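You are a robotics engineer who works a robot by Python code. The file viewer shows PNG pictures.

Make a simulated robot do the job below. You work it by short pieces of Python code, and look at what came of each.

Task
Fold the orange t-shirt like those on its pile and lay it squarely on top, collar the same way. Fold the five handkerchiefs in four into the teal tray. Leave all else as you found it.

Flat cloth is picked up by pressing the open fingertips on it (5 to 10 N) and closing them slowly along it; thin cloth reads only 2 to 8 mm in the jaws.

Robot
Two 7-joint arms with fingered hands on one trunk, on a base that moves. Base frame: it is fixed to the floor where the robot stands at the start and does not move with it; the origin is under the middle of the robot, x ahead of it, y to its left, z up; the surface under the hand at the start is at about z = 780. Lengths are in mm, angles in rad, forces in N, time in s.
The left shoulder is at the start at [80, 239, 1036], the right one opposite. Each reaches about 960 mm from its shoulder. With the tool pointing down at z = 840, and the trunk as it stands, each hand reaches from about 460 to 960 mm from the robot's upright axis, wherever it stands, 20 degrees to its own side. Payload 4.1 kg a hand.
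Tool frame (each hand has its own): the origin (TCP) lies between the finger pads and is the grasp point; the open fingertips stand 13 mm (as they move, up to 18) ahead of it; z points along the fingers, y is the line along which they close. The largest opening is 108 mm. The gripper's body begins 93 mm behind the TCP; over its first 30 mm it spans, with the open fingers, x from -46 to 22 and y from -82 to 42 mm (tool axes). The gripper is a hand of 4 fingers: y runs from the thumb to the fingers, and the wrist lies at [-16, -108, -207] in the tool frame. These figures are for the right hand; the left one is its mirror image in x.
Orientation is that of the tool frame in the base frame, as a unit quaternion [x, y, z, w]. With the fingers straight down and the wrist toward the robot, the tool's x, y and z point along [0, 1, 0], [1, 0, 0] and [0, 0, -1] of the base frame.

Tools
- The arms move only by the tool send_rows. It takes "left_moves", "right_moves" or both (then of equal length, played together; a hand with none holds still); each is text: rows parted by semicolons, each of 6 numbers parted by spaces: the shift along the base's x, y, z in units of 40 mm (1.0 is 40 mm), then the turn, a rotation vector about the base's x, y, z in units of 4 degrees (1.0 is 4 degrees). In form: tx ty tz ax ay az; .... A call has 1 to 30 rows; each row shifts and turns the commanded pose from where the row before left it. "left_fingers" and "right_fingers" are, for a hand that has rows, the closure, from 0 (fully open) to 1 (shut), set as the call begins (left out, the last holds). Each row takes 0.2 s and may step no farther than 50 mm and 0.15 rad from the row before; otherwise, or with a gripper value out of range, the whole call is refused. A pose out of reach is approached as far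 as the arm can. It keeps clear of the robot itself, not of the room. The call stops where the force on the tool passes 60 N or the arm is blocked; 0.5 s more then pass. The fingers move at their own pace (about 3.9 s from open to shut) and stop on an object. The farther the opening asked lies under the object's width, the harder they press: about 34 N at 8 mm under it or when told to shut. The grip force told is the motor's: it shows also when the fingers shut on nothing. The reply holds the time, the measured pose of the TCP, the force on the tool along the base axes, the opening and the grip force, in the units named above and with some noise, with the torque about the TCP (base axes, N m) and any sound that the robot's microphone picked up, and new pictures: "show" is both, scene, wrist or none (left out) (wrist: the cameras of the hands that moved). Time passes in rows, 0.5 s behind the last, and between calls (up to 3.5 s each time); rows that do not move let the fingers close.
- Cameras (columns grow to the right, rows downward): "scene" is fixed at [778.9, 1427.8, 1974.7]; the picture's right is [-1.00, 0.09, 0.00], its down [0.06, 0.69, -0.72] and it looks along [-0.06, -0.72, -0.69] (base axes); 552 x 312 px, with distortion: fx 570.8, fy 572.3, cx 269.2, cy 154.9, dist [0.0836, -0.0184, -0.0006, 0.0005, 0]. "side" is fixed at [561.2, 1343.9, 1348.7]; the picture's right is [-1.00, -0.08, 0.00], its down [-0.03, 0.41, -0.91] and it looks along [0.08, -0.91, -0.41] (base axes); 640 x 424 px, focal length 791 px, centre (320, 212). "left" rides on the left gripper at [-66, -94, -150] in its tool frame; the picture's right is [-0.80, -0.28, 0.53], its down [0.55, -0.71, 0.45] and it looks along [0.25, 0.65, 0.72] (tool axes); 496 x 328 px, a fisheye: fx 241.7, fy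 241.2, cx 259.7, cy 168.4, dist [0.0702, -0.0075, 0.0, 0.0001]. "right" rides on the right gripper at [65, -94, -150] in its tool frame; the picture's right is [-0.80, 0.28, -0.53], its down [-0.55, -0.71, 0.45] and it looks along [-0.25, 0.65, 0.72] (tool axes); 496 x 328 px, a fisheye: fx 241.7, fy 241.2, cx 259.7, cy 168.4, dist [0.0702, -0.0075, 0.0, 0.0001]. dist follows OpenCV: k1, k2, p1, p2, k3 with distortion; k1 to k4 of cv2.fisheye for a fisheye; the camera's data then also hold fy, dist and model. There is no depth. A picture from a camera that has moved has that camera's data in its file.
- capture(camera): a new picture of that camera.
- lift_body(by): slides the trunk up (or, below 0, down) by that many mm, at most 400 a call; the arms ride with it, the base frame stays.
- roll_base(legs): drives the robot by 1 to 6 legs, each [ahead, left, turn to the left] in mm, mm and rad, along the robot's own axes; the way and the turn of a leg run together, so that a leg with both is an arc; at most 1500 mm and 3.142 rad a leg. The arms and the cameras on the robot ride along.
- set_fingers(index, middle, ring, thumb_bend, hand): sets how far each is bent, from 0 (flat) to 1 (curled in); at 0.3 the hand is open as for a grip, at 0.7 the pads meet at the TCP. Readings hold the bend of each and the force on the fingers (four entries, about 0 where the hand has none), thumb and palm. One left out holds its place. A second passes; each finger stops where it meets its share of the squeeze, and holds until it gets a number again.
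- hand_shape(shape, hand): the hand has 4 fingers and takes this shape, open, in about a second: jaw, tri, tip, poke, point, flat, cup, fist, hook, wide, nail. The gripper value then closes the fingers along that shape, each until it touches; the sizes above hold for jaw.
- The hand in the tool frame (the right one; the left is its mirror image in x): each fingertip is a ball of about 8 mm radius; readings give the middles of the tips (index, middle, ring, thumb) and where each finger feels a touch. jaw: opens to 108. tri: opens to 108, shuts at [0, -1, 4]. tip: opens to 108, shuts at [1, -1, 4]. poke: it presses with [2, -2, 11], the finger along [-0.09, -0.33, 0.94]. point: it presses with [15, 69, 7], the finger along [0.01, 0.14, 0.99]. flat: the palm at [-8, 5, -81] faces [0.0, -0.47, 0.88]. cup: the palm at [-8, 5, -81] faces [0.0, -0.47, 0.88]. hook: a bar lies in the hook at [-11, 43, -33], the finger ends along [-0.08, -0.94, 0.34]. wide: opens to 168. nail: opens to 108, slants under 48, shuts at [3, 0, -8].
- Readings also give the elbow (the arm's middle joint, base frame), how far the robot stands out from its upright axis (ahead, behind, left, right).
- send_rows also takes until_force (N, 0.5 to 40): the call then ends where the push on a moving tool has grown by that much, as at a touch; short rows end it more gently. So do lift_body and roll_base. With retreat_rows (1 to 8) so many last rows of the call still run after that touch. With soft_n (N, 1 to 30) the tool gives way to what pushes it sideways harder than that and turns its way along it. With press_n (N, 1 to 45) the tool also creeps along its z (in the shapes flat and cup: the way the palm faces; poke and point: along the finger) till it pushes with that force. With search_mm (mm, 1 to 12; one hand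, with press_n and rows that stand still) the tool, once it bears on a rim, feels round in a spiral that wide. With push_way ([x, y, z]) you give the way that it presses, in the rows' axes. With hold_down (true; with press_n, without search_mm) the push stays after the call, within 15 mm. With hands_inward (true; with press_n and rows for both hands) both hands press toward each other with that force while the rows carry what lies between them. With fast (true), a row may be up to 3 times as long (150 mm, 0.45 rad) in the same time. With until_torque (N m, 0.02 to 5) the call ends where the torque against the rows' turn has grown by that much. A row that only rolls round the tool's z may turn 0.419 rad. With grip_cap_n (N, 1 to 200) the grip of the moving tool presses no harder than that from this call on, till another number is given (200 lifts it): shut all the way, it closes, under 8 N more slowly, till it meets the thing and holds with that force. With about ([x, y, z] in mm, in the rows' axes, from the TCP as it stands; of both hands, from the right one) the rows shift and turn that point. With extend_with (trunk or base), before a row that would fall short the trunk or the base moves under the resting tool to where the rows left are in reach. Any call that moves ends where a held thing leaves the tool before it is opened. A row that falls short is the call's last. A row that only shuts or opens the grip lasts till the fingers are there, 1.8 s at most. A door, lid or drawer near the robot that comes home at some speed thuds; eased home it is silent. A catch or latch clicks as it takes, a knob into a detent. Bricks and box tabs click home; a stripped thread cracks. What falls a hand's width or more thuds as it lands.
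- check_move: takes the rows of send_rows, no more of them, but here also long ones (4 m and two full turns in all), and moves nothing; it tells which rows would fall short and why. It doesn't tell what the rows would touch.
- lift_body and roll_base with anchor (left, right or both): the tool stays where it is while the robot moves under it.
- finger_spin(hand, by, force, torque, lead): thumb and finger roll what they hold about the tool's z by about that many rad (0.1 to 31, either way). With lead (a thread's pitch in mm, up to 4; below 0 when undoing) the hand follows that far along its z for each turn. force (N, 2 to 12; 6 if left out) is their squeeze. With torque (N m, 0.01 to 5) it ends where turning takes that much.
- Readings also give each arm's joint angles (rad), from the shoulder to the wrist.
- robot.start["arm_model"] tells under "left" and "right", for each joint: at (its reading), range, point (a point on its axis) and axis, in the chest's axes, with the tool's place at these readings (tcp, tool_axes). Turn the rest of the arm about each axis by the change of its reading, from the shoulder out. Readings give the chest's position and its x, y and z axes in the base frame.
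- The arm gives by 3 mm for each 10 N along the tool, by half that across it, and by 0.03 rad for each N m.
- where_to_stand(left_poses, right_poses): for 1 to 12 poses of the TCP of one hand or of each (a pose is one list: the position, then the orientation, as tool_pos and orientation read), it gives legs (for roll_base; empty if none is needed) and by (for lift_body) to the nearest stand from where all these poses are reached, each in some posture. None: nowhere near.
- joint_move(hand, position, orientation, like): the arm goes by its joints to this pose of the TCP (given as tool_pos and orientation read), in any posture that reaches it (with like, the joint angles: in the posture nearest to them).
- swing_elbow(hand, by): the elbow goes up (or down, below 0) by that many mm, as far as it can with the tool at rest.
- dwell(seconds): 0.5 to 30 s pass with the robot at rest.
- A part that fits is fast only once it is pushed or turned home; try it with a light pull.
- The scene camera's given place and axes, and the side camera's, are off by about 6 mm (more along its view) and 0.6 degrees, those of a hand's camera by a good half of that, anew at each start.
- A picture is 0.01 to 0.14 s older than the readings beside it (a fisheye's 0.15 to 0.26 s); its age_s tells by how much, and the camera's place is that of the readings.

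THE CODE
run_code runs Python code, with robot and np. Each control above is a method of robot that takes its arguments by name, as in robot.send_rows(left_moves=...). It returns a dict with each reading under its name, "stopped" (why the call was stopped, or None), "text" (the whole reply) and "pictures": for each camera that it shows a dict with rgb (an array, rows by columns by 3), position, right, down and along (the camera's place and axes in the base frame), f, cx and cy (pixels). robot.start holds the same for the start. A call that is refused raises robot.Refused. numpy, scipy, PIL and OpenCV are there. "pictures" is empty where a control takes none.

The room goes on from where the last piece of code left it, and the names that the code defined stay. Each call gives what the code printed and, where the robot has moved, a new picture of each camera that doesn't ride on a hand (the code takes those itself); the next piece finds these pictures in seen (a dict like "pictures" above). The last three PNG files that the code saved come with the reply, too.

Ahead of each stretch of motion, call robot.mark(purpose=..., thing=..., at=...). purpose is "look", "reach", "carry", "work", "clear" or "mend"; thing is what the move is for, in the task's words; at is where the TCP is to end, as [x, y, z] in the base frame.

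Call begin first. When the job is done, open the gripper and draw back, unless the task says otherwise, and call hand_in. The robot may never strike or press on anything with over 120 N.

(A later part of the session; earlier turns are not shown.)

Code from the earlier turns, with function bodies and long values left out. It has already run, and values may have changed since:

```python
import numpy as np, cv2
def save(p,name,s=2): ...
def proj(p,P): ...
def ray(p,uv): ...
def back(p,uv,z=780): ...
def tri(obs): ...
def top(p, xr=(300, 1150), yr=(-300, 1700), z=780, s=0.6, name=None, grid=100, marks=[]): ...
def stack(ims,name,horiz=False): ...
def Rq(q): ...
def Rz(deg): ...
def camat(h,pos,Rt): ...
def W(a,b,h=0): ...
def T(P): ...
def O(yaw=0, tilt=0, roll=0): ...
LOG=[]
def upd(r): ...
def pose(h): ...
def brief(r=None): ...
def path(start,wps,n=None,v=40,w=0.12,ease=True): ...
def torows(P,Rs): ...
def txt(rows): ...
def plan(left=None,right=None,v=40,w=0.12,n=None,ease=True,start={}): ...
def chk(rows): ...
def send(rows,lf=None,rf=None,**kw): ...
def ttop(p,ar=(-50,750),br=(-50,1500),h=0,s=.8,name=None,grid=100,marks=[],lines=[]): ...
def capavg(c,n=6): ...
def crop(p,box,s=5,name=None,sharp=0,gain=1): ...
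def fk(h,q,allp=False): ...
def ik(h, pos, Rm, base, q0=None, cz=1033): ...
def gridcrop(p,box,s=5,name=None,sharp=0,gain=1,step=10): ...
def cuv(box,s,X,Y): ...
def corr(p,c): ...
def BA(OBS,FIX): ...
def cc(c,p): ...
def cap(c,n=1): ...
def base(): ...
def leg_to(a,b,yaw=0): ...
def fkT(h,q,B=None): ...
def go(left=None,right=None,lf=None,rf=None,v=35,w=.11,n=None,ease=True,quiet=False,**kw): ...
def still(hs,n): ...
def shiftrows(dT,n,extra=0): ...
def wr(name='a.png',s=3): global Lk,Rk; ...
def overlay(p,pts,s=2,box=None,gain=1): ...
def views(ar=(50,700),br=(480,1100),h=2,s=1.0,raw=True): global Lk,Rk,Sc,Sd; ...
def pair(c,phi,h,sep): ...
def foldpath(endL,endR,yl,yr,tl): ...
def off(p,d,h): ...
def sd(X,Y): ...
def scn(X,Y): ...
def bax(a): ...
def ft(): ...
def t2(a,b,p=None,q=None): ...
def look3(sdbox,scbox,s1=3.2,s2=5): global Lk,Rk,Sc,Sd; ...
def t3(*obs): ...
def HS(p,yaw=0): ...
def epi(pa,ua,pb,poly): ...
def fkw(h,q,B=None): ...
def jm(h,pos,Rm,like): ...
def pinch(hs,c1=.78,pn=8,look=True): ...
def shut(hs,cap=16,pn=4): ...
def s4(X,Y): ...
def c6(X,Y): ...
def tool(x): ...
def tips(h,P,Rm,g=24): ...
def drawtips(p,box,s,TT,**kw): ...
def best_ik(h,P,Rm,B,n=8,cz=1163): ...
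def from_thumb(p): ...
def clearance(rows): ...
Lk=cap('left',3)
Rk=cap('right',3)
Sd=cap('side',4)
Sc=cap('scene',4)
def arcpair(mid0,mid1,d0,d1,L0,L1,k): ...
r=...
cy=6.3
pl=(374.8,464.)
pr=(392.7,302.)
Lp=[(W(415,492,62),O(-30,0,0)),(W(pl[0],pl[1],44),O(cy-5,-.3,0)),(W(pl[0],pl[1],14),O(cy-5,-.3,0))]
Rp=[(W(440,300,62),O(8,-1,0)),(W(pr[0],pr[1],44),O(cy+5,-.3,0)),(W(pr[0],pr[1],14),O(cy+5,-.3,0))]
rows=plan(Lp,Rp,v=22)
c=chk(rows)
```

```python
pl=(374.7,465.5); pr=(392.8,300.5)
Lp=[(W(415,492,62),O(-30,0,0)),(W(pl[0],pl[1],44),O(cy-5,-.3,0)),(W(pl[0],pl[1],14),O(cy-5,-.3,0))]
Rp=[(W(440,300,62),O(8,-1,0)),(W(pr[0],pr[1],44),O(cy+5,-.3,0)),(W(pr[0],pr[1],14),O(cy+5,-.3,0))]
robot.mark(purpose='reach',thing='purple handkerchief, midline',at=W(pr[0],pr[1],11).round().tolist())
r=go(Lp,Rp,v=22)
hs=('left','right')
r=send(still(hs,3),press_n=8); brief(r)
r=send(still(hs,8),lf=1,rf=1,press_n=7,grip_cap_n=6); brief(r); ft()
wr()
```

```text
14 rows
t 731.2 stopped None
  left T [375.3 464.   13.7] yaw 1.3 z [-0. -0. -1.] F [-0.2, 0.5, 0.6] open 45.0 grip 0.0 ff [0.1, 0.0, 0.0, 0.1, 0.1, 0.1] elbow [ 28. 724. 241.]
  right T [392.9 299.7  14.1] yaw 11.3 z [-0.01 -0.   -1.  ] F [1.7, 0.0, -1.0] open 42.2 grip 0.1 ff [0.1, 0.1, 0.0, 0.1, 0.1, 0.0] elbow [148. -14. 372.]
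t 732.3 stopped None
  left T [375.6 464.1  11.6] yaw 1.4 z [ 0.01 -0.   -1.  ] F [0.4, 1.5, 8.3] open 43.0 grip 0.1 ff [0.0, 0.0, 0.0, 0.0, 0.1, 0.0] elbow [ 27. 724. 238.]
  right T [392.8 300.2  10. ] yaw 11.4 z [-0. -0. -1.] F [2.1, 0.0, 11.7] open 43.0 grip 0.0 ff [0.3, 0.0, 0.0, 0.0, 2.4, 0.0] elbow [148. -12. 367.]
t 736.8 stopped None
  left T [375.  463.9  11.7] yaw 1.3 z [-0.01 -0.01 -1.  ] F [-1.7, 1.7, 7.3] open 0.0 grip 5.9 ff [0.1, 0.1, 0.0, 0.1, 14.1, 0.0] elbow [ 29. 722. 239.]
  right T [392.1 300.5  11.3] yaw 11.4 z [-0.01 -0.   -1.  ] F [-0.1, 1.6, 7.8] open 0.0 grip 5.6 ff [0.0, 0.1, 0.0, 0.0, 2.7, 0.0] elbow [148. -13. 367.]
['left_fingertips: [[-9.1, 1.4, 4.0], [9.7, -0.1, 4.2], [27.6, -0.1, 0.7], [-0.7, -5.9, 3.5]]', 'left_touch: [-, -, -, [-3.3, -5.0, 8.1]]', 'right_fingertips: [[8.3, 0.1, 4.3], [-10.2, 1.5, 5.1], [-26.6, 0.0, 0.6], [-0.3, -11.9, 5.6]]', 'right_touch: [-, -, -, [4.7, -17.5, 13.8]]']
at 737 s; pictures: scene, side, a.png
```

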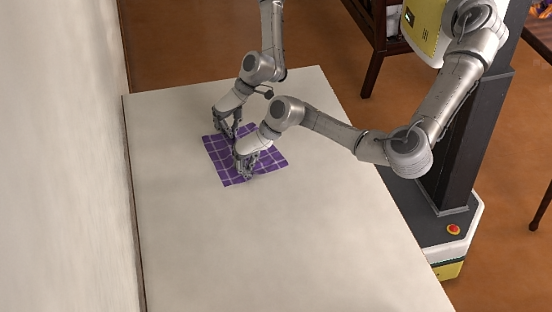

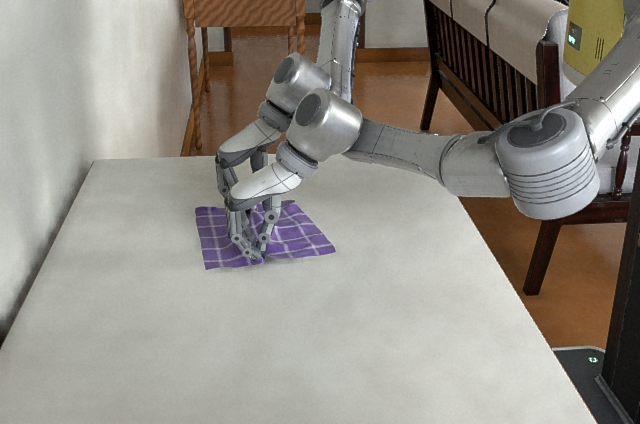

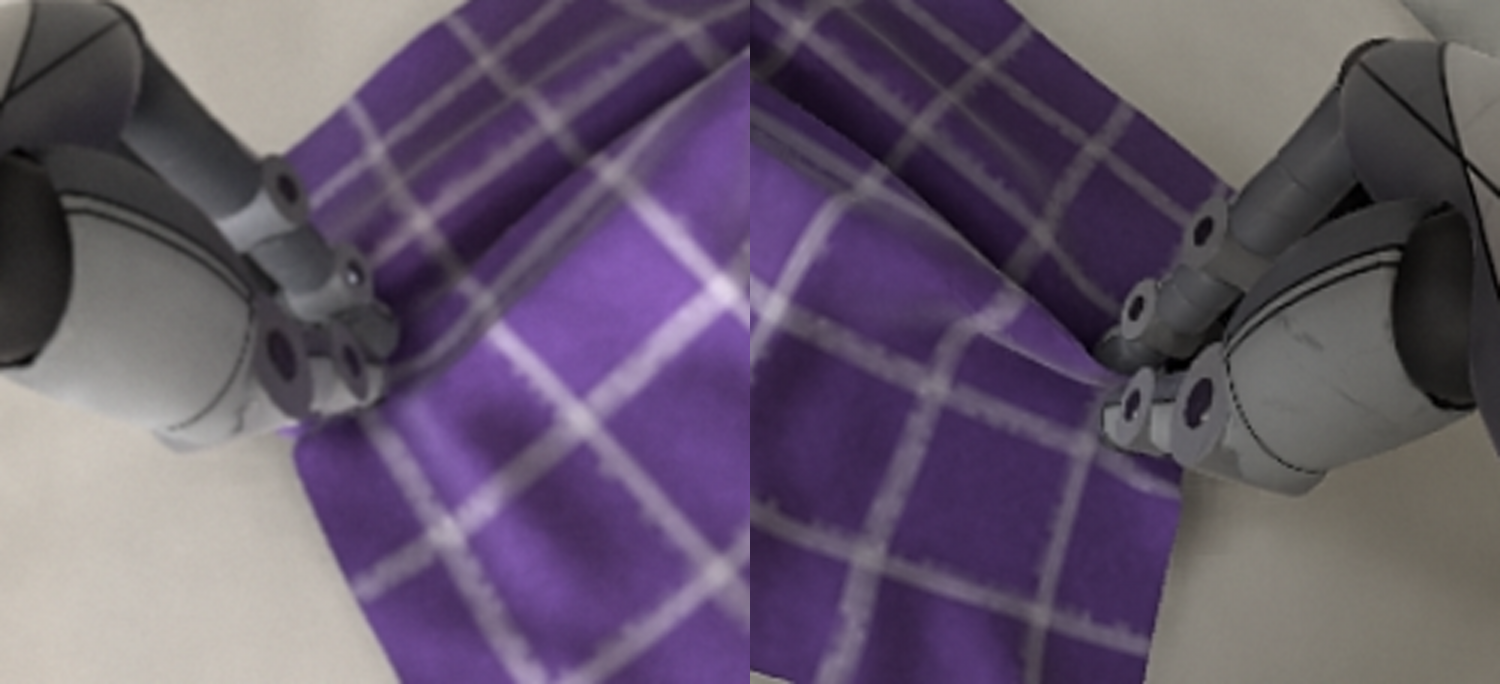

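```python
robot.mark(purpose='work',thing='purple handkerchief: first fold',at=W(390,300,122).round().tolist())
rows=plan([(W(375.5,464,40),O(cy-5,-.3,0)),(W(382,465,122),O(-3,0,0))],[(W(392,300.5,40),O(cy+5,-.3,0)),(W(388,300.5,122),O(7,0,0))],v=18)
rows={h:np.r_[np.zeros((2,6)),x] for h,x in rows.items()}
print(chk(rows).split('\n')[0]); clearance(rows)
r=send(rows,lf=1,rf=1,grip_cap_n=16); brief(r); ft()
look3((190,120,330,280),(195,95,295,195),4.5,7)
```

```text
every row is in reach
tcp max 165.0 cam-cam 51.0 cam-body 145.0 body-body 192.0
t 739.3 stopped None
  left T [382.6 464.9 118.8] yaw -3.3 z [ 0.  0. -1.] F [-0.3, 1.0, -0.8] open 0.0 grip 3.2 ff [0.1, 0.1, 0.0, 0.1, 0.1, 0.0] elbow [ 42. 738. 300.]
  right T [388.6 299.5 116.9] yaw 7.1 z [ 0.  0. -1.] F [2.2, 0.8, -0.8] open 0.0 grip 16.5 ff [0.0, 0.0, 0.0, 0.1, 0.1, 0.0] elbow [145. -25. 443.]
['left_fingertips: [[-8.0, 2.1, 4.2], [9.7, 3.5, 4.7], [28.6, 4.6, -0.4], [-0.7, -8.2, 3.5]]', 'right_fingertips: [[10.0, -0.3, 4.4], [-9.9, 1.2, 5.4], [-26.6, 0.0, 0.6], [1.4, -11.4, 3.8]]']
at 740 s; pictures: scene, side, a.png, c.png
```

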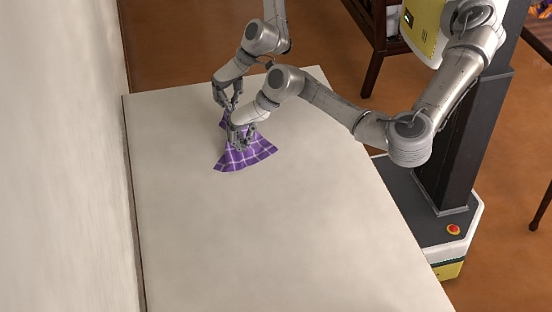

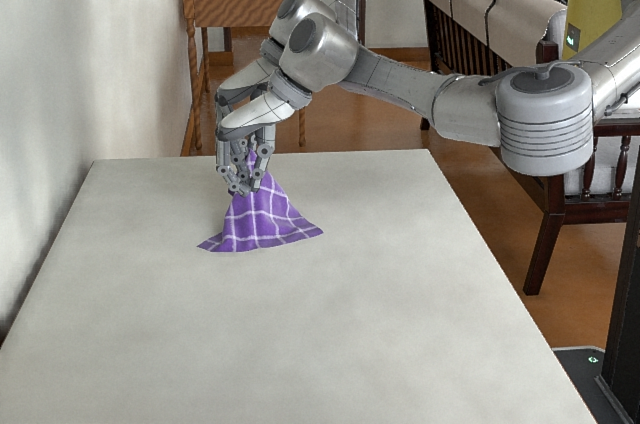

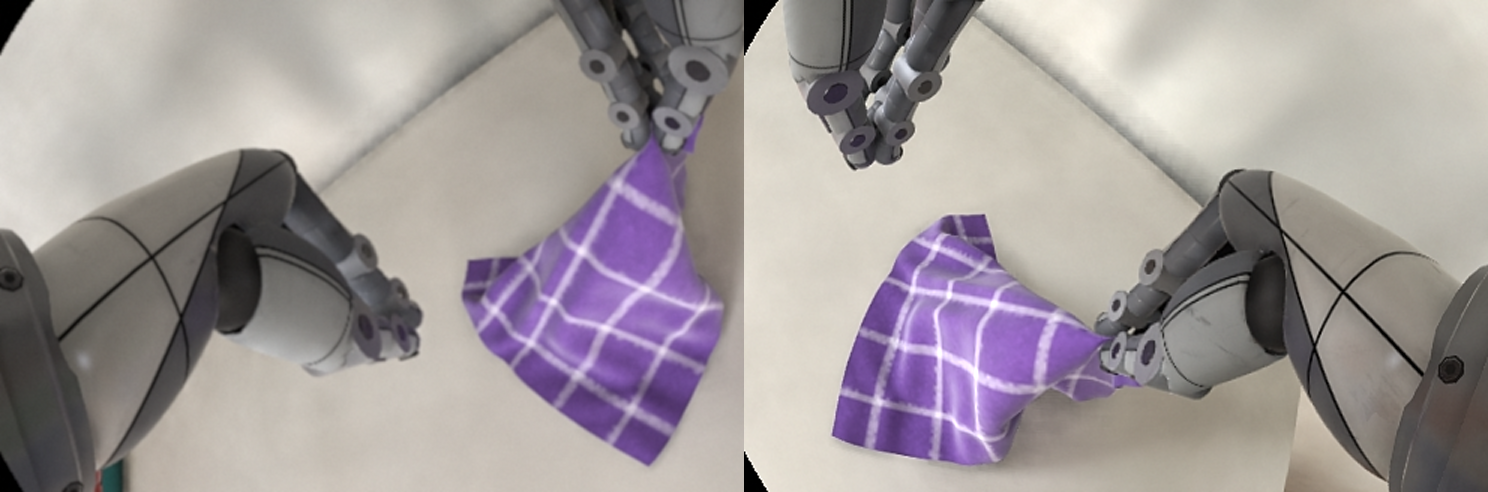

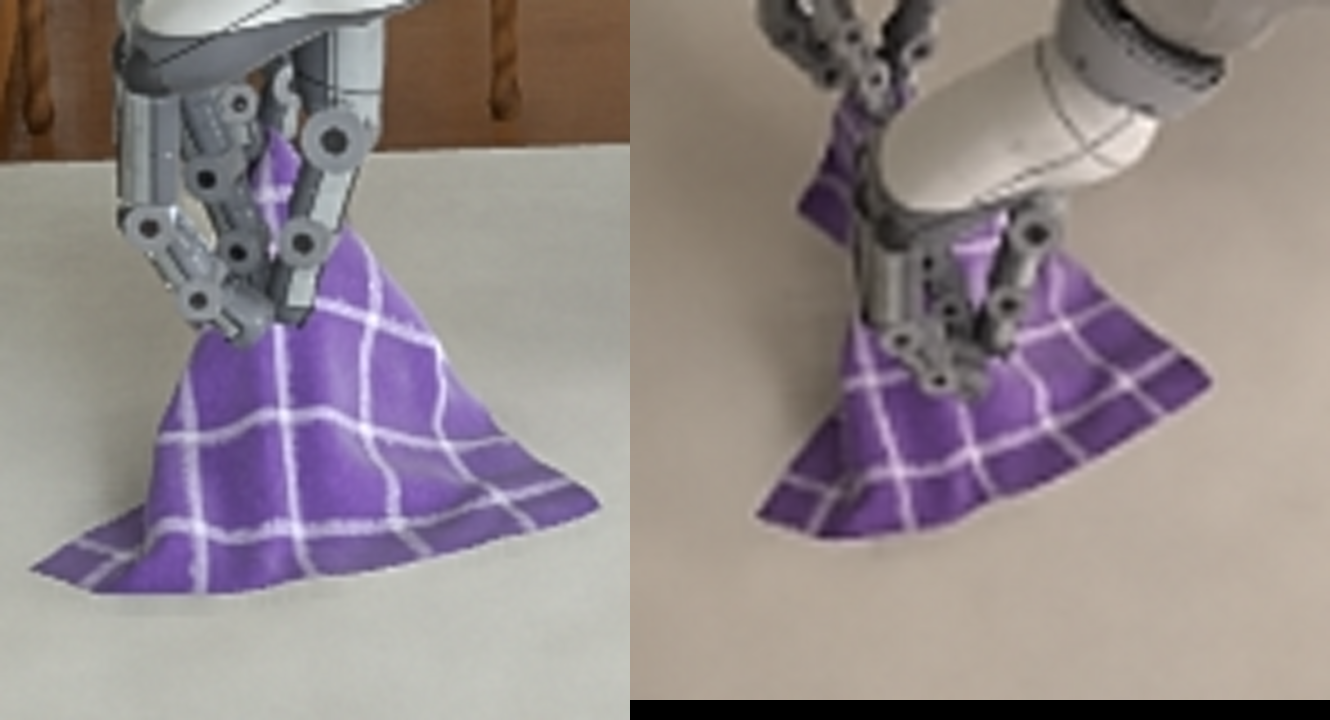

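```python
print(LOG[-1][:1500])
views(ar=(220,540),br=(220,540),h=2,s=1.5,raw=False)
stack([gridcrop(Lk,(290,70,496,320),3.6),gridcrop(Rk,(45,130,290,320),3.6,gain=1.2)],'a.png',True)
stack([gridcrop(Sd,(190,140,330,260),6),gridcrop(Sc,(205,100,285,180),8)],'c.png',True)
```

```text
t: 739.3
left_tool_pos: [756.7, 267.2, 900.8]
left_orientation: [0.667, 0.745, 0.001, -0.001]
left_wrist_force: [-0.3, 1.0, -0.8]
left_wrist_torque: [-0.45, -0.06, -0.1]
left_opening: 0.0
left_grasp_force: 3.2
left_shape: jaw
left_bend: [0.7, 0.71, 0.71, 0.7]
left_finger forces: [0.1, 0.1, 0.0, 0.1, 0.1, 0.0]
left_fingertips: [[-8.0, 2.1, 4.2], [9.7, 3.5, 4.7], [28.6, 4.6, -0.4], [-0.7, -8.2, 3.5]]
left_joint angles: [1.028, 0.932, -1.065, 1.878, 0.754, -1.264, 1.124]
left_elbow: [375.0, 479.9, 1082.0]
right_tool_pos: [790.2, 105.1, 898.9]
right_orientation: [0.597, 0.802, 0.0, 0.0]
right_wrist_force: [2.2, 0.8, -0.8]
right_wrist_torque: [-0.16, 0.23, -0.02]
right_opening: 0.0
right_grasp_force: 16.5
right_shape: jaw
right_bend: [0.7, 0.71, 0.72, 0.7]
right_finger forces: [0.0, 0.0, 0.0, 0.1, 0.1, 0.0]
right_fingertips: [[10.0, -0.3, 4.4], [-9.9, 1.2, 5.4], [-26.6, 0.0, 0.6], [1.4, -11.4, 3.8]]
right_joint angles: [1.655, 0.553, -1.791, 1.67, 0.932, -1.002, 1.67]
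right_elbow: [604.0, -255.0, 1225.0]
left joints allow a turn about the tool's z of: [2.618, -0.524]
right joints allow a turn about the tool's z of: [0.698, -0.698]
trunk travel left (down, up): [-668.0, 272.0]
robot x, y, heading: [91.6, -57.0, 0.177]
stands out: [760.0, 290.0, 550.0, 360.0]
chest position: [96.5, -53.4, 1159.1]
chest axes: [[0.9841, 0.1778, -0.005], [-0.1778, 0.9841, -0.0009], [0.0048, 0.0018, 1.0]]
at 742 s; pictures: b.png, a.png, c.png
```

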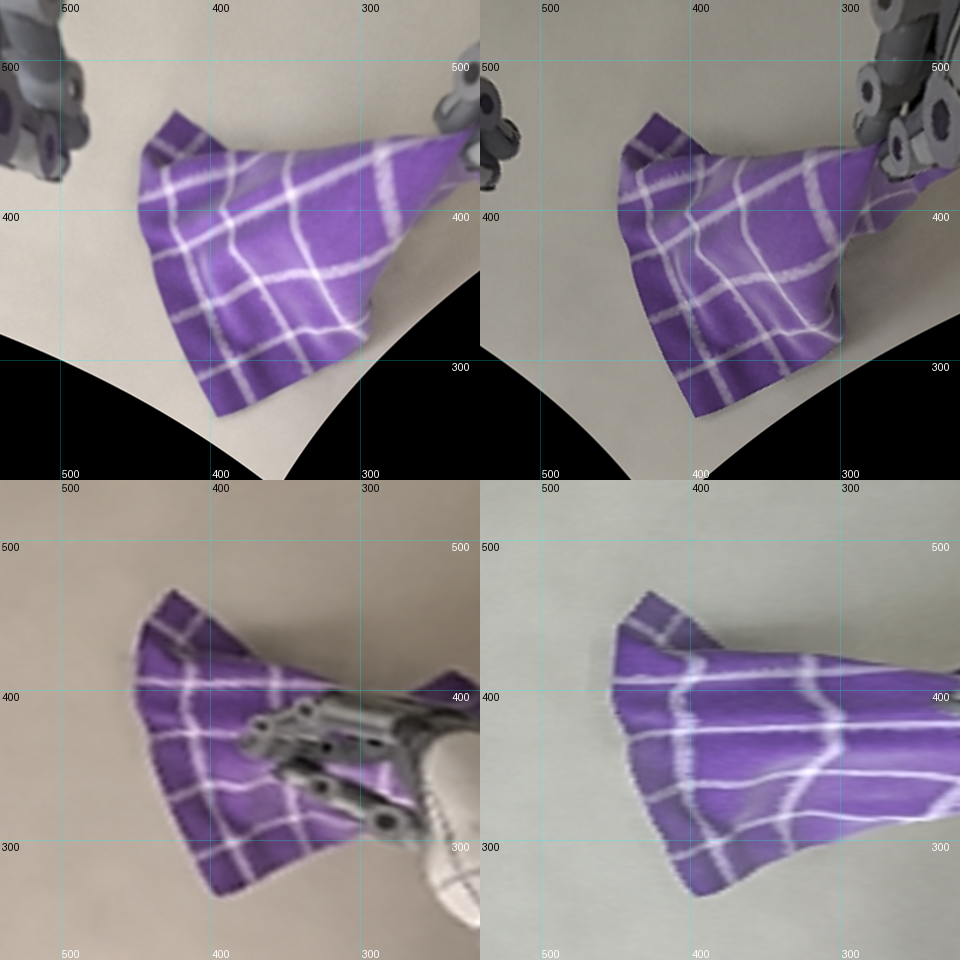

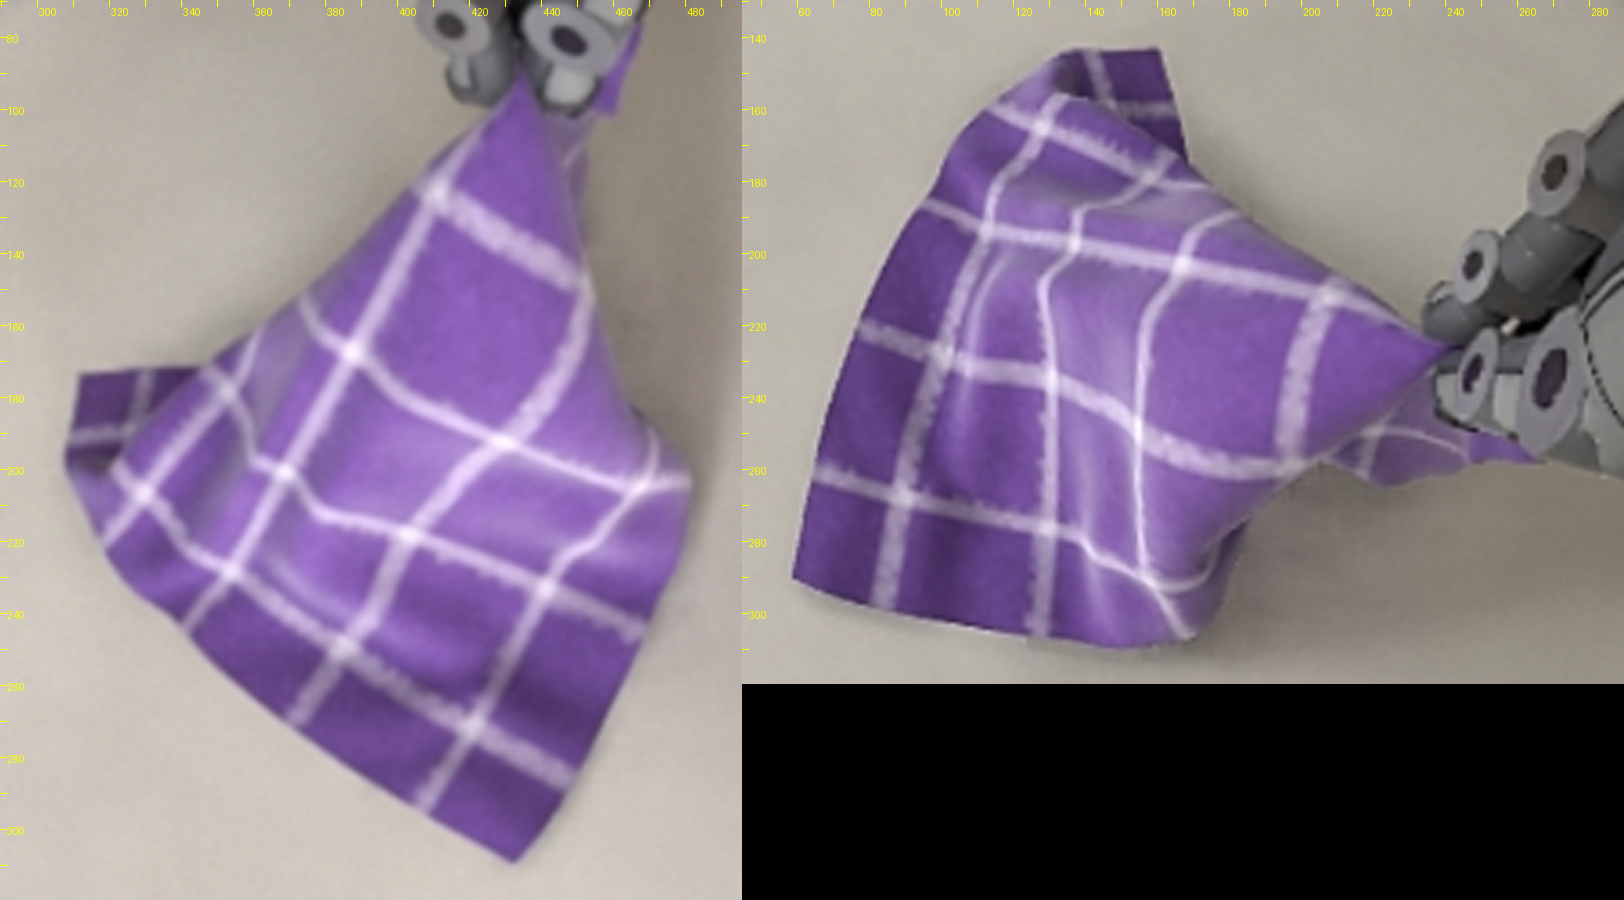

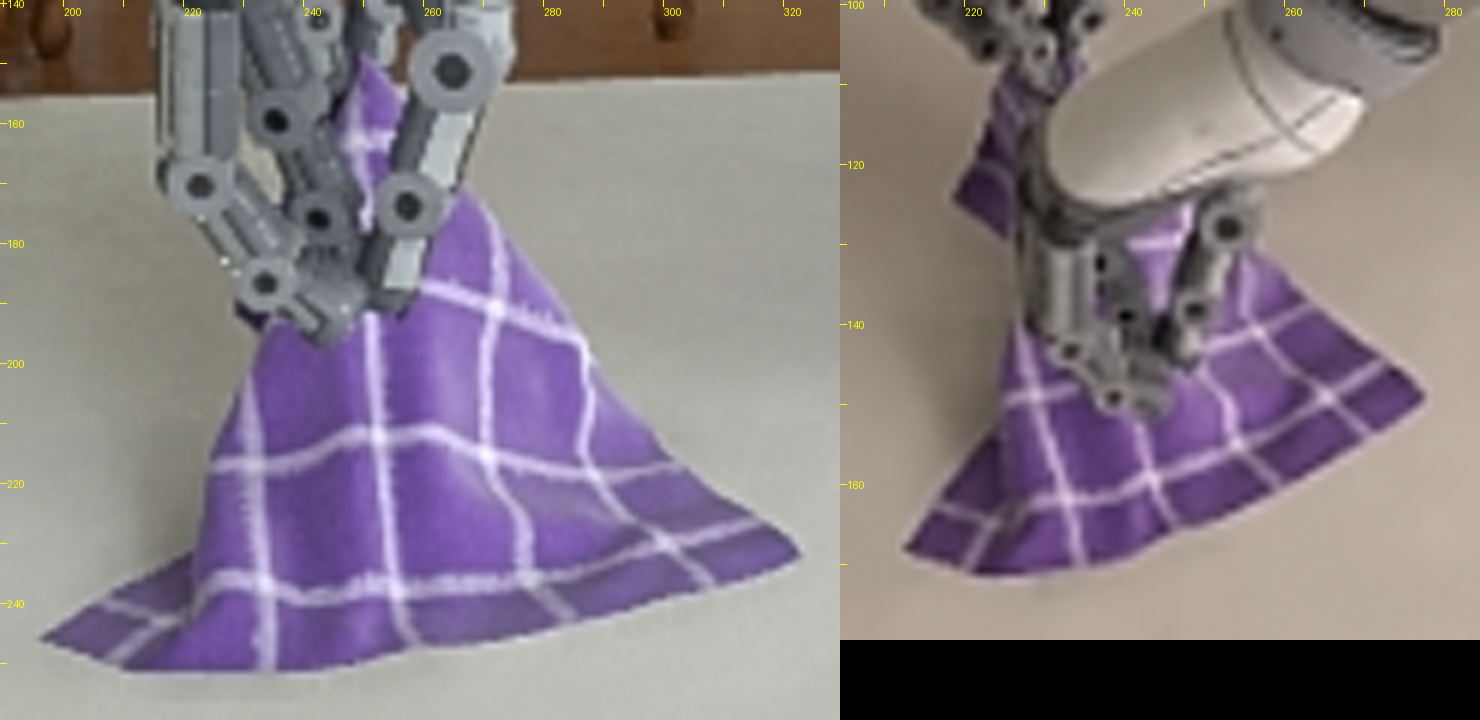

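```python
import re
def g(t,k):
    m=re.search('^'+re.escape(k)+r': (.*)$',t,re.M); return m.group(1) if m else None
print(len(LOG))
for i,t in enumerate(LOG):
    try:
        lp=T(np.array(eval(g(t,'left_tool_pos')))); 
    except Exception as e: continue
    if i>len(LOG)-95 and lp[2]<16 and float(g(t,'left_opening'))<8:
        for j in (i,i+1):
            if j>=len(LOG): continue
            u=LOG[j]
            print(j,g(u,'t'),'L',T(np.array(eval(g(u,'left_tool_pos')))).round(1),g(u,'left_wrist_force'),g(u,'left_grasp_force'),g(u,'left_finger forces'),g(u,'left_fingertips'),'| R',T(np.array(eval(g(u,'right_tool_pos'))))[2].round(1),g(u,'right_grasp_force'))
        print()
r=robot.capture(camera='left'); print({k:v for k,v in r.items() if k in('left_grasp_force','left_fingertips','t')}, list(r.keys())[:10])
```

```text
223
132 414.4 L [148.4 473.   10.6] [0.9, -0.1, 5.3] 15.9 [0.0, 0.0, 0.0, 0.0, 0.0, 0.0] [[-8.1, 8.9, 3.0], [10.2, 5.1, 2.4], [27.1, 6.1, 1.0], [-2.4, -2.5, -0.3]] | R 9.7 15.3
133 415.4 L [149.  475.6  49.5] [0.1, 1.7, -2.2] 0.0 [0.1, 0.1, 0.0, 0.1, 0.0, 0.1] [[-8.7, 9.8, 3.6], [10.6, 5.0, 4.0], [26.9, 2.3, 1.2], [-2.4, -4.0, 1.2]] | R 47.3 15.8

136 425.1 L [142.2 461.2  12.7] [-1.0, 1.9, 7.2] 5.7 [0.1, 0.1, 0.1, 0.1, 4.7, 0.0] [[-10.0, 3.4, 5.8], [9.5, 4.0, 6.2], [27.8, -0.5, -0.5], [0.0, -11.0, 4.4]] | R 47.3 16.4
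137 427.0 L [145.2 467.7 115.9] [2.9, -2.1, -2.4] 16.3 [0.0, 0.1, 0.1, 0.1, 0.0, 0.1] [[-11.1, 2.2, 3.9], [8.7, 3.0, 5.4], [27.8, -0.5, -0.5], [-1.0, -10.3, 5.1]] | R 124.6 16.1

143 444.7 L [274.7 385.1  12.7] [0.9, 0.5, 7.2] 5.5 [0.1, 0.0, 0.0, 0.0, 0.0, 0.1] [[-10.2, 2.2, 4.3], [9.7, 3.0, 4.5], [27.6, 0.8, -0.6], [-0.8, -11.5, 3.3]] | R 170.7 0.0
144 447.2 L [273.9 386.9 146.6] [0.8, 1.2, -0.7] 15.8 [0.0, 0.0, 0.0, 0.0, 0.1, 0.0] [[-2.3, 4.1, 4.2], [10.1, -0.1, 3.7], [27.6, 0.8, -0.6], [-1.1, -9.7, 3.0]] | R 170.4 0.1

157 488.9 L [145.1 211.5  12.5] [1.0, -0.5, 6.1] 5.6 [0.0, 0.1, 0.0, 0.0, 0.3, 0.0] [[-9.8, 3.4, 4.4], [10.8, 3.2, 5.8], [28.1, 0.5, 0.7], [-0.3, -11.1, 3.9]] | R 10.8 5.7
158 490.8 L [144.7 211.   52.2] [1.7, -2.6, -2.9] 15.7 [0.0, 0.1, 0.0, 0.1, 0.1, 0.0] [[-5.0, 5.2, 5.1], [10.7, 1.1, 5.2], [28.1, 0.5, 0.7], [-1.1, -9.2, 4.5]] | R 50.2 16.3

165 511.5 L [265.9 383.2  12.7] [0.8, 0.9, 6.7] 5.5 [0.1, 0.1, 0.0, 0.1, 0.3, 0.0] [[-8.7, 5.4, 4.9], [9.6, 6.0, 5.1], [28.3, 0.9, 1.1], [-0.6, -10.7, 5.4]] | R 170.1 0.1
166 514.0 L [265.1 383.7 146.3] [-0.3, 0.8, -1.6] 16.0 [0.1, 0.1, 0.1, 0.0, 0.1, 0.1] [[-6.8, 4.2, 5.5], [10.4, 3.3, 4.0], [28.3, 0.9, 1.1], [-1.4, -9.4, 4.9]] | R 169.8 0.1

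186 594.9 L [378.1 502.9  12.7] [0.2, 0.8, 7.0] 6.4 [0.1, 0.1, 0.0, 0.1, 0.2, 0.0] [[-9.1, 1.5, 4.0], [8.7, 2.4, 4.9], [29.0, -0.4, -0.2], [0.0, -13.0, 4.2]] | R 11.4 6.3
187 598.0 L [387.9 504.5 118.4] [-1.0, -0.9, -1.0] 15.9 [0.0, 0.0, 0.1, 0.0, 0.1, 0.1] [[-12.2, 0.8, 3.2], [9.9, 1.0, 6.0], [29.0, -0.4, -0.2], [-1.4, -10.7, 4.0]] | R 118.6 16.8

193 615.5 L [241.9 419.3  12.6] [-0.7, 2.5, 7.2] 6.5 [0.1, 0.0, 0.0, 0.1, 0.0, 0.1] [[-9.4, 3.6, 3.9], [9.8, 2.1, 5.3], [27.7, 0.7, -0.3], [-0.1, -12.5, 3.9]] | R 169.9 0.0
194 618.0 L [255.6 419.5 148.6] [0.9, 0.2, -0.7] 16.4 [0.1, 0.1, 0.0, 0.0, 0.1, 0.1] [[-13.5, 0.1, 4.0], [9.6, 1.5, 5.4], [27.7, 0.7, -0.3], [-1.4, -10.0, 2.8]] | R 169.4 0.0

221 736.8 L [375.  463.9  11.7] [-1.7, 1.7, 7.3] 5.9 [0.1, 0.1, 0.0, 0.1, 14.1, 0.0] [[-9.1, 1.4, 4.0], [9.7, -0.1, 4.2], [27.6, -0.1, 0.7], [-0.7, -5.9, 3.5]] | R 11.3 5.6
222 739.3 L [382.6 464.9 118.8] [-0.3, 1.0, -0.8] 3.2 [0.1, 0.1, 0.0, 0.1, 0.1, 0.0] [[-8.0, 2.1, 4.2], [9.7, 3.5, 4.7], [28.6, 4.6, -0.4], [-0.7, -8.2, 3.5]] | R 116.9 16.5

{} ['stopped', 'text', 'taken', 'pictures']
at 744 s; pictures: none, as the robot has not moved
```

```python
Lp=[(W(376,440,100),O(-2,0,0)),(W(368,408,62),O(0,-.3,0))]
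Rp=[(W(390,268,84),O(10,0,0)),(W(391,242,38),O(13,0,0))]
rows=plan(Lp,Rp,n=9); c=chk(rows); print(c.split('\n')[0]); clearance(rows)
robot.mark(purpose='mend',thing='purple handkerchief: lay it down for a new left pinch',at=W(391,242,38).round().tolist())
if c.startswith('every'):
    r=send(rows,lf=.6); brief(r)
    views(ar=(220,540),br=(180,500),h=2,s=1.5)
```

```text
every row is in reach
tcp max 169.0 cam-cam 54.0 cam-body 145.0 body-body 193.0
t 749.1 stopped None
  left T [367.3 407.5  61.3] yaw 0.2 z [-0.01 -0.   -1.  ] F [1.0, 0.4, 0.0] open 41.5 grip 0.1 ff [0.0, 0.0, 0.1, 0.0, 0.1, 0.0] elbow [ 55. 699. 255.]
  right T [391.2 242.2  37.5] yaw 12.6 z [-0. -0. -1.] F [2.6, 1.1, -1.2] open 0.0 grip 15.8 ff [0.1, 0.0, 0.0, 0.0, 0.0, 0.0] elbow [138. -71. 393.]
at 749 s; pictures: scene, side, a.png, b.png
```

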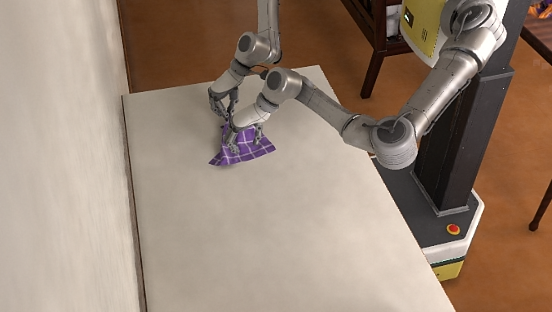

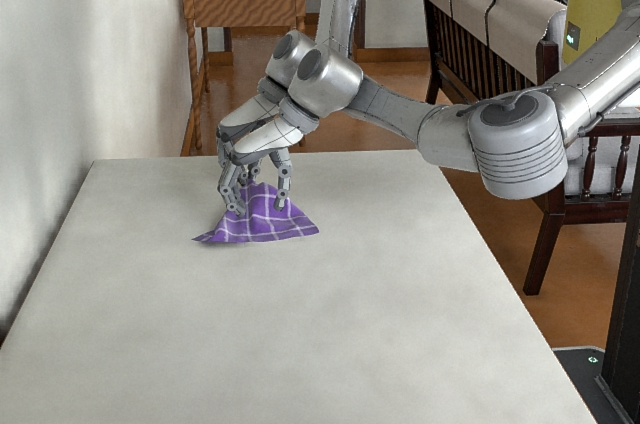

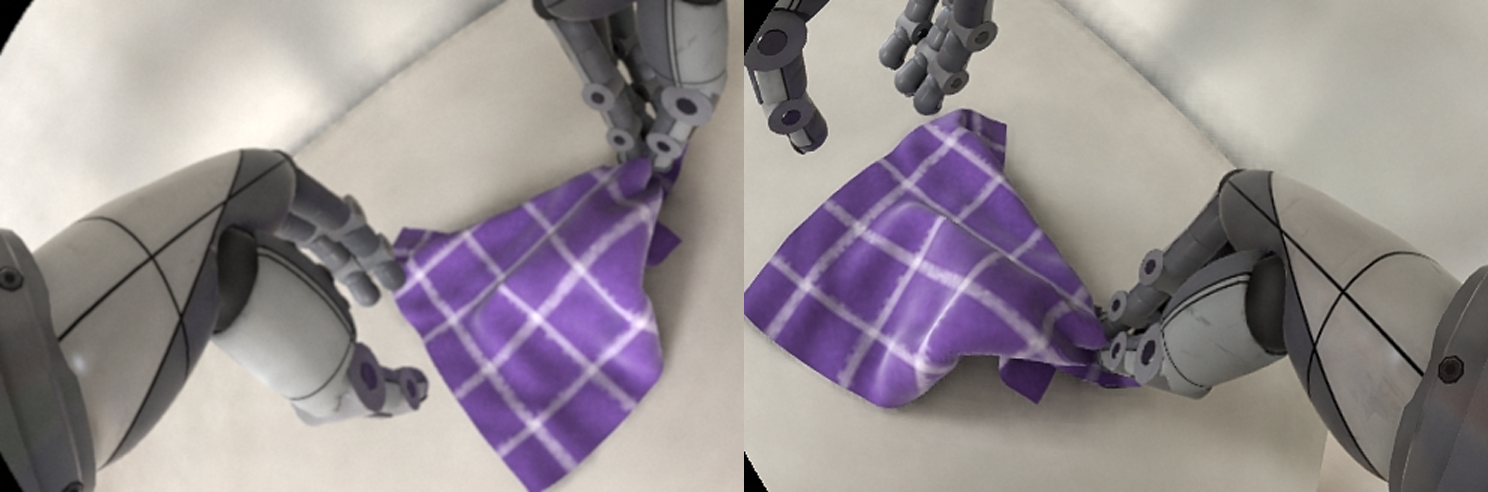

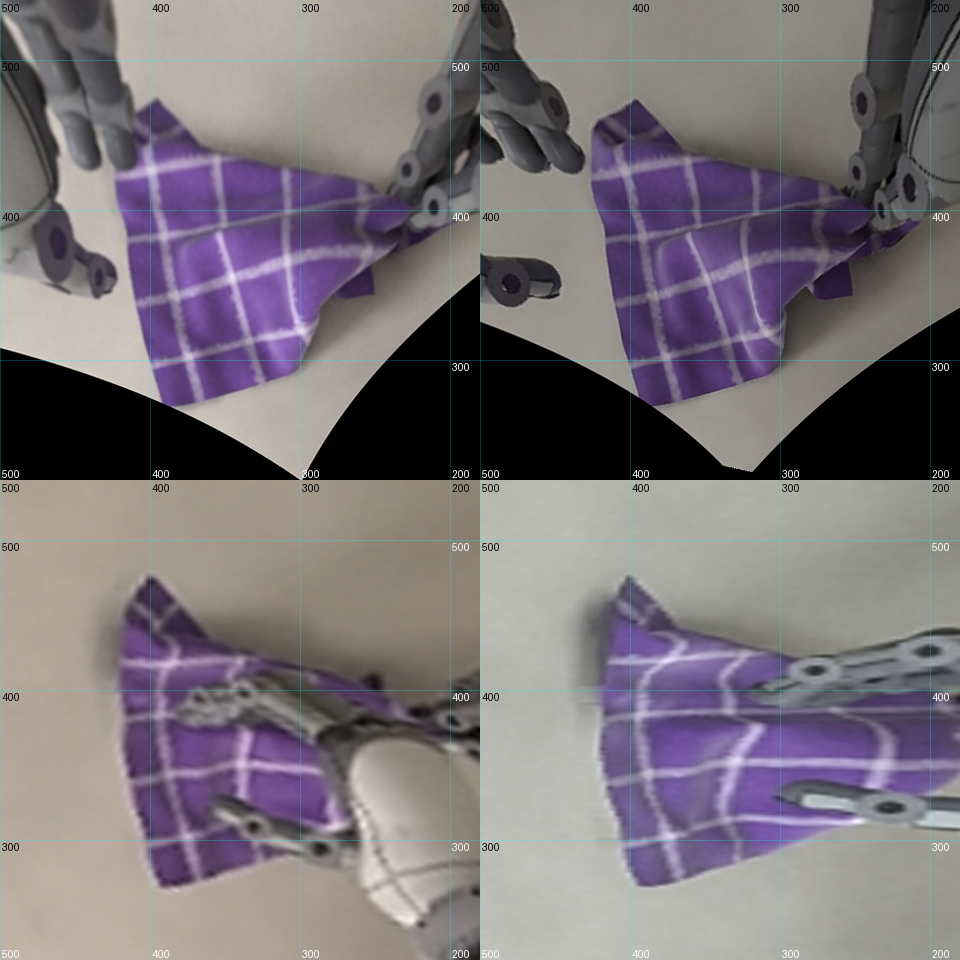

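```python
stack([gridcrop(Lk,(250,90,470,328),3.6),gridcrop(Rk,(0,60,280,290),3.6,gain=1.2)],'a.png',True)
stack([gridcrop(Sd,(185,160,325,260),6),gridcrop(Sc,(200,105,285,175),8)],'c.png',True)
```

```text
at 749 s; pictures: a.png, c.png
```

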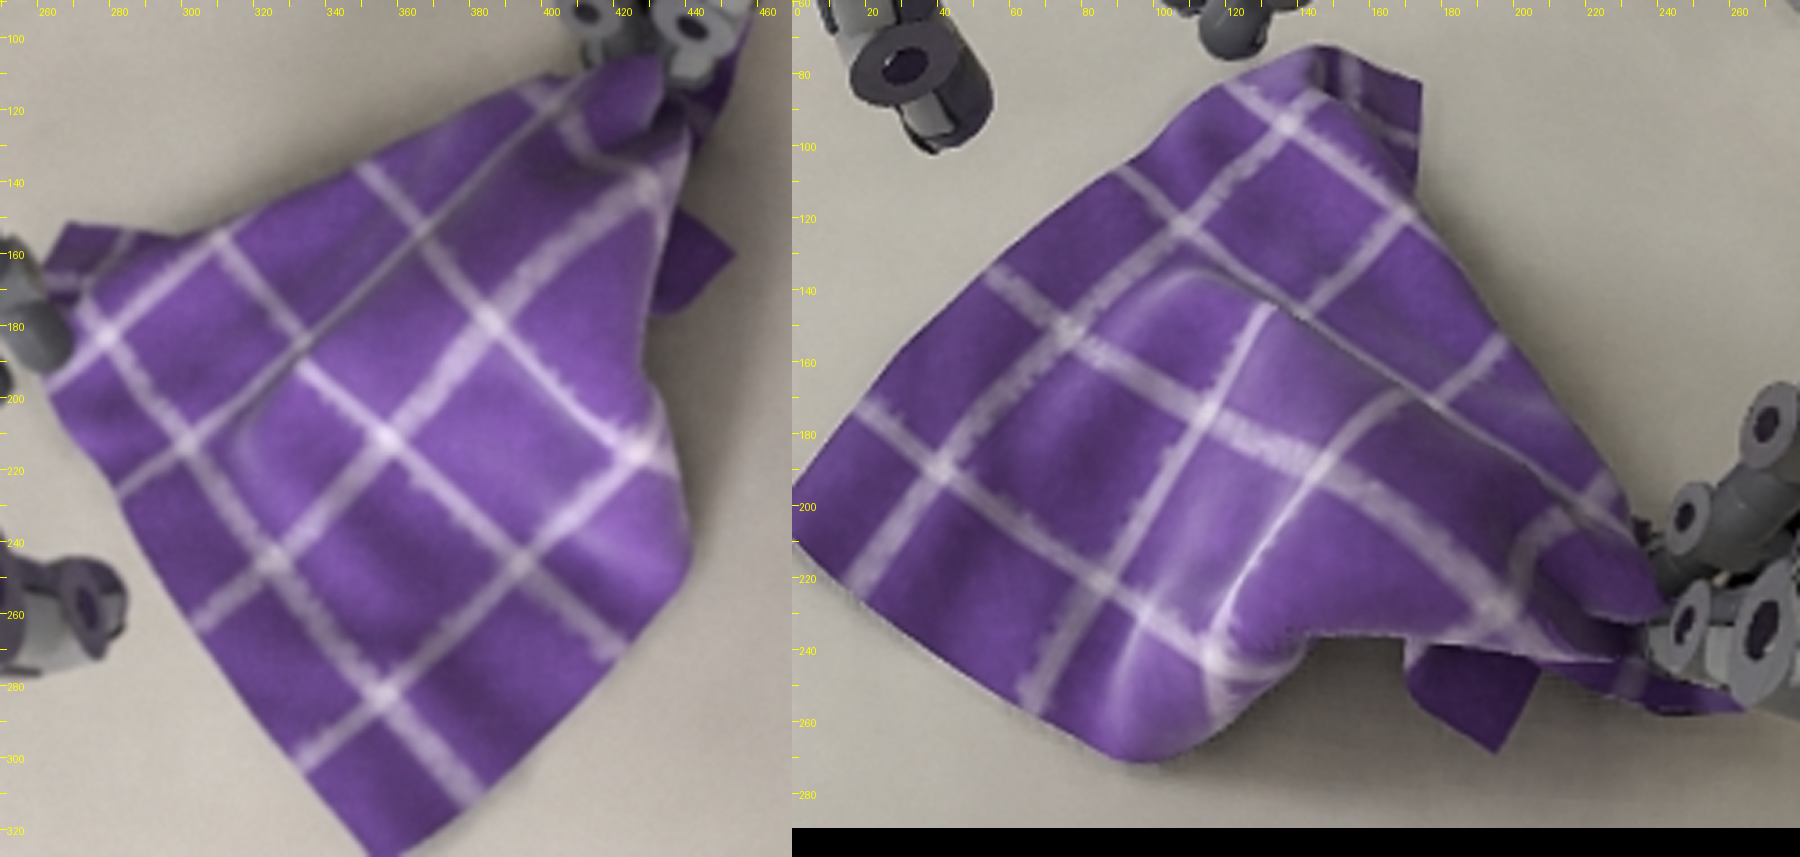

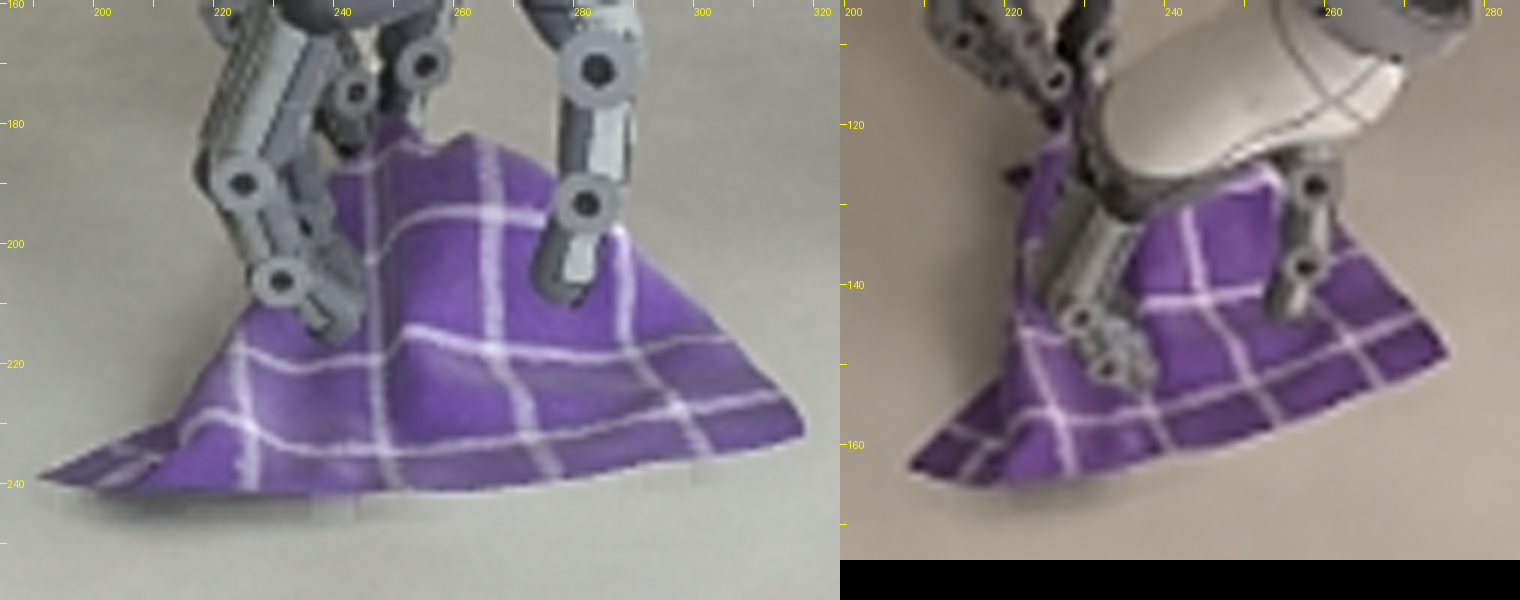

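```python
obs={'mid edge':[(280.5,227.5),(91,105),(250,240.7),(240.5,161)],
'mid x1':[(299.5,213),(109,122),(248,234.3),(238,156)],
'mid x2':[(331.5,185),(141.5,146.5),(247,219.3),None],
'near1 edge':[(302.5,264),(54,134.5),(277,239),(254,157.5)],
'near1 x1':[(323.5,245),(77,151.5),(272.3,232),(250.7,152)],
'near1 x2':[(355,211),(115,175),(266.7,217.7),(244.7,141.7)],
'near1 x3':[(384,178),(147,188),(266,194.7),None],
'far1 edge':[(261.5,197),(121,83),(226,241),(228.3,163.5)],
'far1 x1':[(277.5,183),(137.5,94),(225.7,230.5),(226,156)],
'far1 x2':[(309,155.5),(171,119),(224.5,217.5),(222,145.5)]}
for k,v in obs.items():
    print(k,t3(*[(p,u) for p,u in zip((Lk,Rk,Sd,Sc),v) if u is not None]))
```

```text
mid edge ([380.9, 416.3, 2.0], [0.7, 0.5, 0.3, 0.8])
mid x1 ([383.8, 392.4, 1.4], [0.5, 0.8, 0.9, 0.4])
mid x2 ([385.5, 351.9, 10.4], [0.7, 0.7, 0.1])
near1 edge ([338.1, 410.2, 0.3], [0.2, 0.7, 0.3, 1.2])
near1 x1 ([343.9, 385.1, 0.9], [0.3, 0.5, 0.7, 0.4])
near1 x2 ([352.5, 346.1, 9.6], [0.9, 1.1, 0.2, 0.5])
near1 x3 ([351.6, 315.7, 38.4], [0.3, 0.6, 0.5])
far1 edge ([419.3, 421.6, 6.3], [1.0, 0.7, 0.3, 0.2])
far1 x1 ([419.7, 396.9, 13.0], [0.7, 0.9, 0.2, 1.3])
far1 x2 ([423.0, 354.9, 17.4], [0.9, 0.7, 0.8, 1.6])
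at 749 s; pictures: none, as the robot has not moved
```

```python
pl=(379.6,390.)
Lp=[(W(pl[0]-1,pl[1]+2,36),O(0,-.3,0)),(W(pl[0],pl[1],14),O(0,-.3,0))]
rows=plan(Lp,None,v=16); n=len(rows['left']); clearance({'left':rows['left'],'right':np.zeros((n,6))})
robot.mark(purpose='mend',thing='purple handkerchief: pinch the midline again',at=W(pl[0],pl[1],11).round().tolist())
r=go(Lp,None,v=16)
hs=('left',)
r=send(still(hs,3),press_n=8); brief(r); ft()
r=send(still(hs,8),lf=1,press_n=7,grip_cap_n=6); brief(r); ft()
Lk=cap('left',3);Rk=cap('right',3);Sd=cap('side',4)
stack([crop(Lk,(150,100,400,328),3),crop(Rk,(0,60,250,288),3,gain=1.2)],'a.png',True)
gridcrop(Sd,(185,160,325,260),7,'c.png')
```

```text
tcp max 161.0 cam-cam 42.0 cam-body 126.0 body-body 177.0
4 rows
t 750.4 stopped None
  left T [380.4 390.   14.5] yaw 0.2 z [-0.    0.01 -1.  ] F [0.0, 0.6, 0.2] open 41.5 grip 0.0 ff [0.0, 0.0, 0.0, 0.0, 0.0, 0.1] elbow [ 59. 675. 232.]
  right T [391.1 242.1  37.8] yaw 13.1 z [-0. -0. -1.] F [2.0, 1.3, -2.4] open 0.0 grip 15.8 ff [0.1, 0.0, 0.0, 0.0, 0.1, 0.1] elbow [138. -71. 394.]
t 751.5 stopped None
  left T [380.5 390.5  11.6] yaw 0.2 z [ 0.01  0.   -1.  ] F [1.2, 2.1, 8.8] open 42.2 grip 0.0 ff [0.1, 0.0, 0.0, 0.0, 2.9, 0.1] elbow [ 57. 674. 229.]
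  right T [390.7 241.9  37.9] yaw 13.1 z [-0. -0. -1.] F [1.6, 1.2, -1.9] open 0.0 grip 16.0 ff [0.0, 0.0, 0.0, 0.1, 0.1, 0.1] elbow [138. -71. 393.]
['left_fingertips: [[-9.0, 28.7, 4.4], [10.2, 28.5, 4.0], [27.8, 30.3, -0.3], [1.0, -29.7, 3.0]]', 'left_touch: [-, -, -, [-1.7, -33.5, 13.2]]', 'right_fingertips: [[10.0, -0.3, 4.4], [-9.9, 1.2, 5.4], [-26.6, 0.0, 0.6], [1.4, -11.4, 3.8]]']
t 756.0 stopped None
  left T [380.2 390.1  12.7] yaw 0.1 z [-0.  0. -1.] F [0.4, 1.0, 6.8] open 0.0 grip 6.3 ff [0.0, 0.1, 0.0, 0.1, 3.3, 0.0] elbow [ 58. 674. 231.]
  right T [390.6 241.9  38.1] yaw 13.1 z [-0. -0. -1.] F [1.3, 0.2, -1.8] open 0.0 grip 16.1 ff [0.0, 0.0, 0.1, 0.0, 0.0, 0.0] elbow [138. -71. 393.]
['left_fingertips: [[-8.7, 1.1, 3.7], [9.9, 1.3, 4.3], [28.2, -0.1, 0.1], [-0.1, -12.1, 5.0]]', 'left_touch: [-, -, -, [-3.0, -17.0, 14.8]]', 'right_fingertips: [[10.0, -0.3, 4.4], [-9.9, 1.2, 5.4], [-26.6, 0.0, 0.6], [1.4, -11.4, 3.8]]']
at 756 s; pictures: scene, side, a.png, c.png
```

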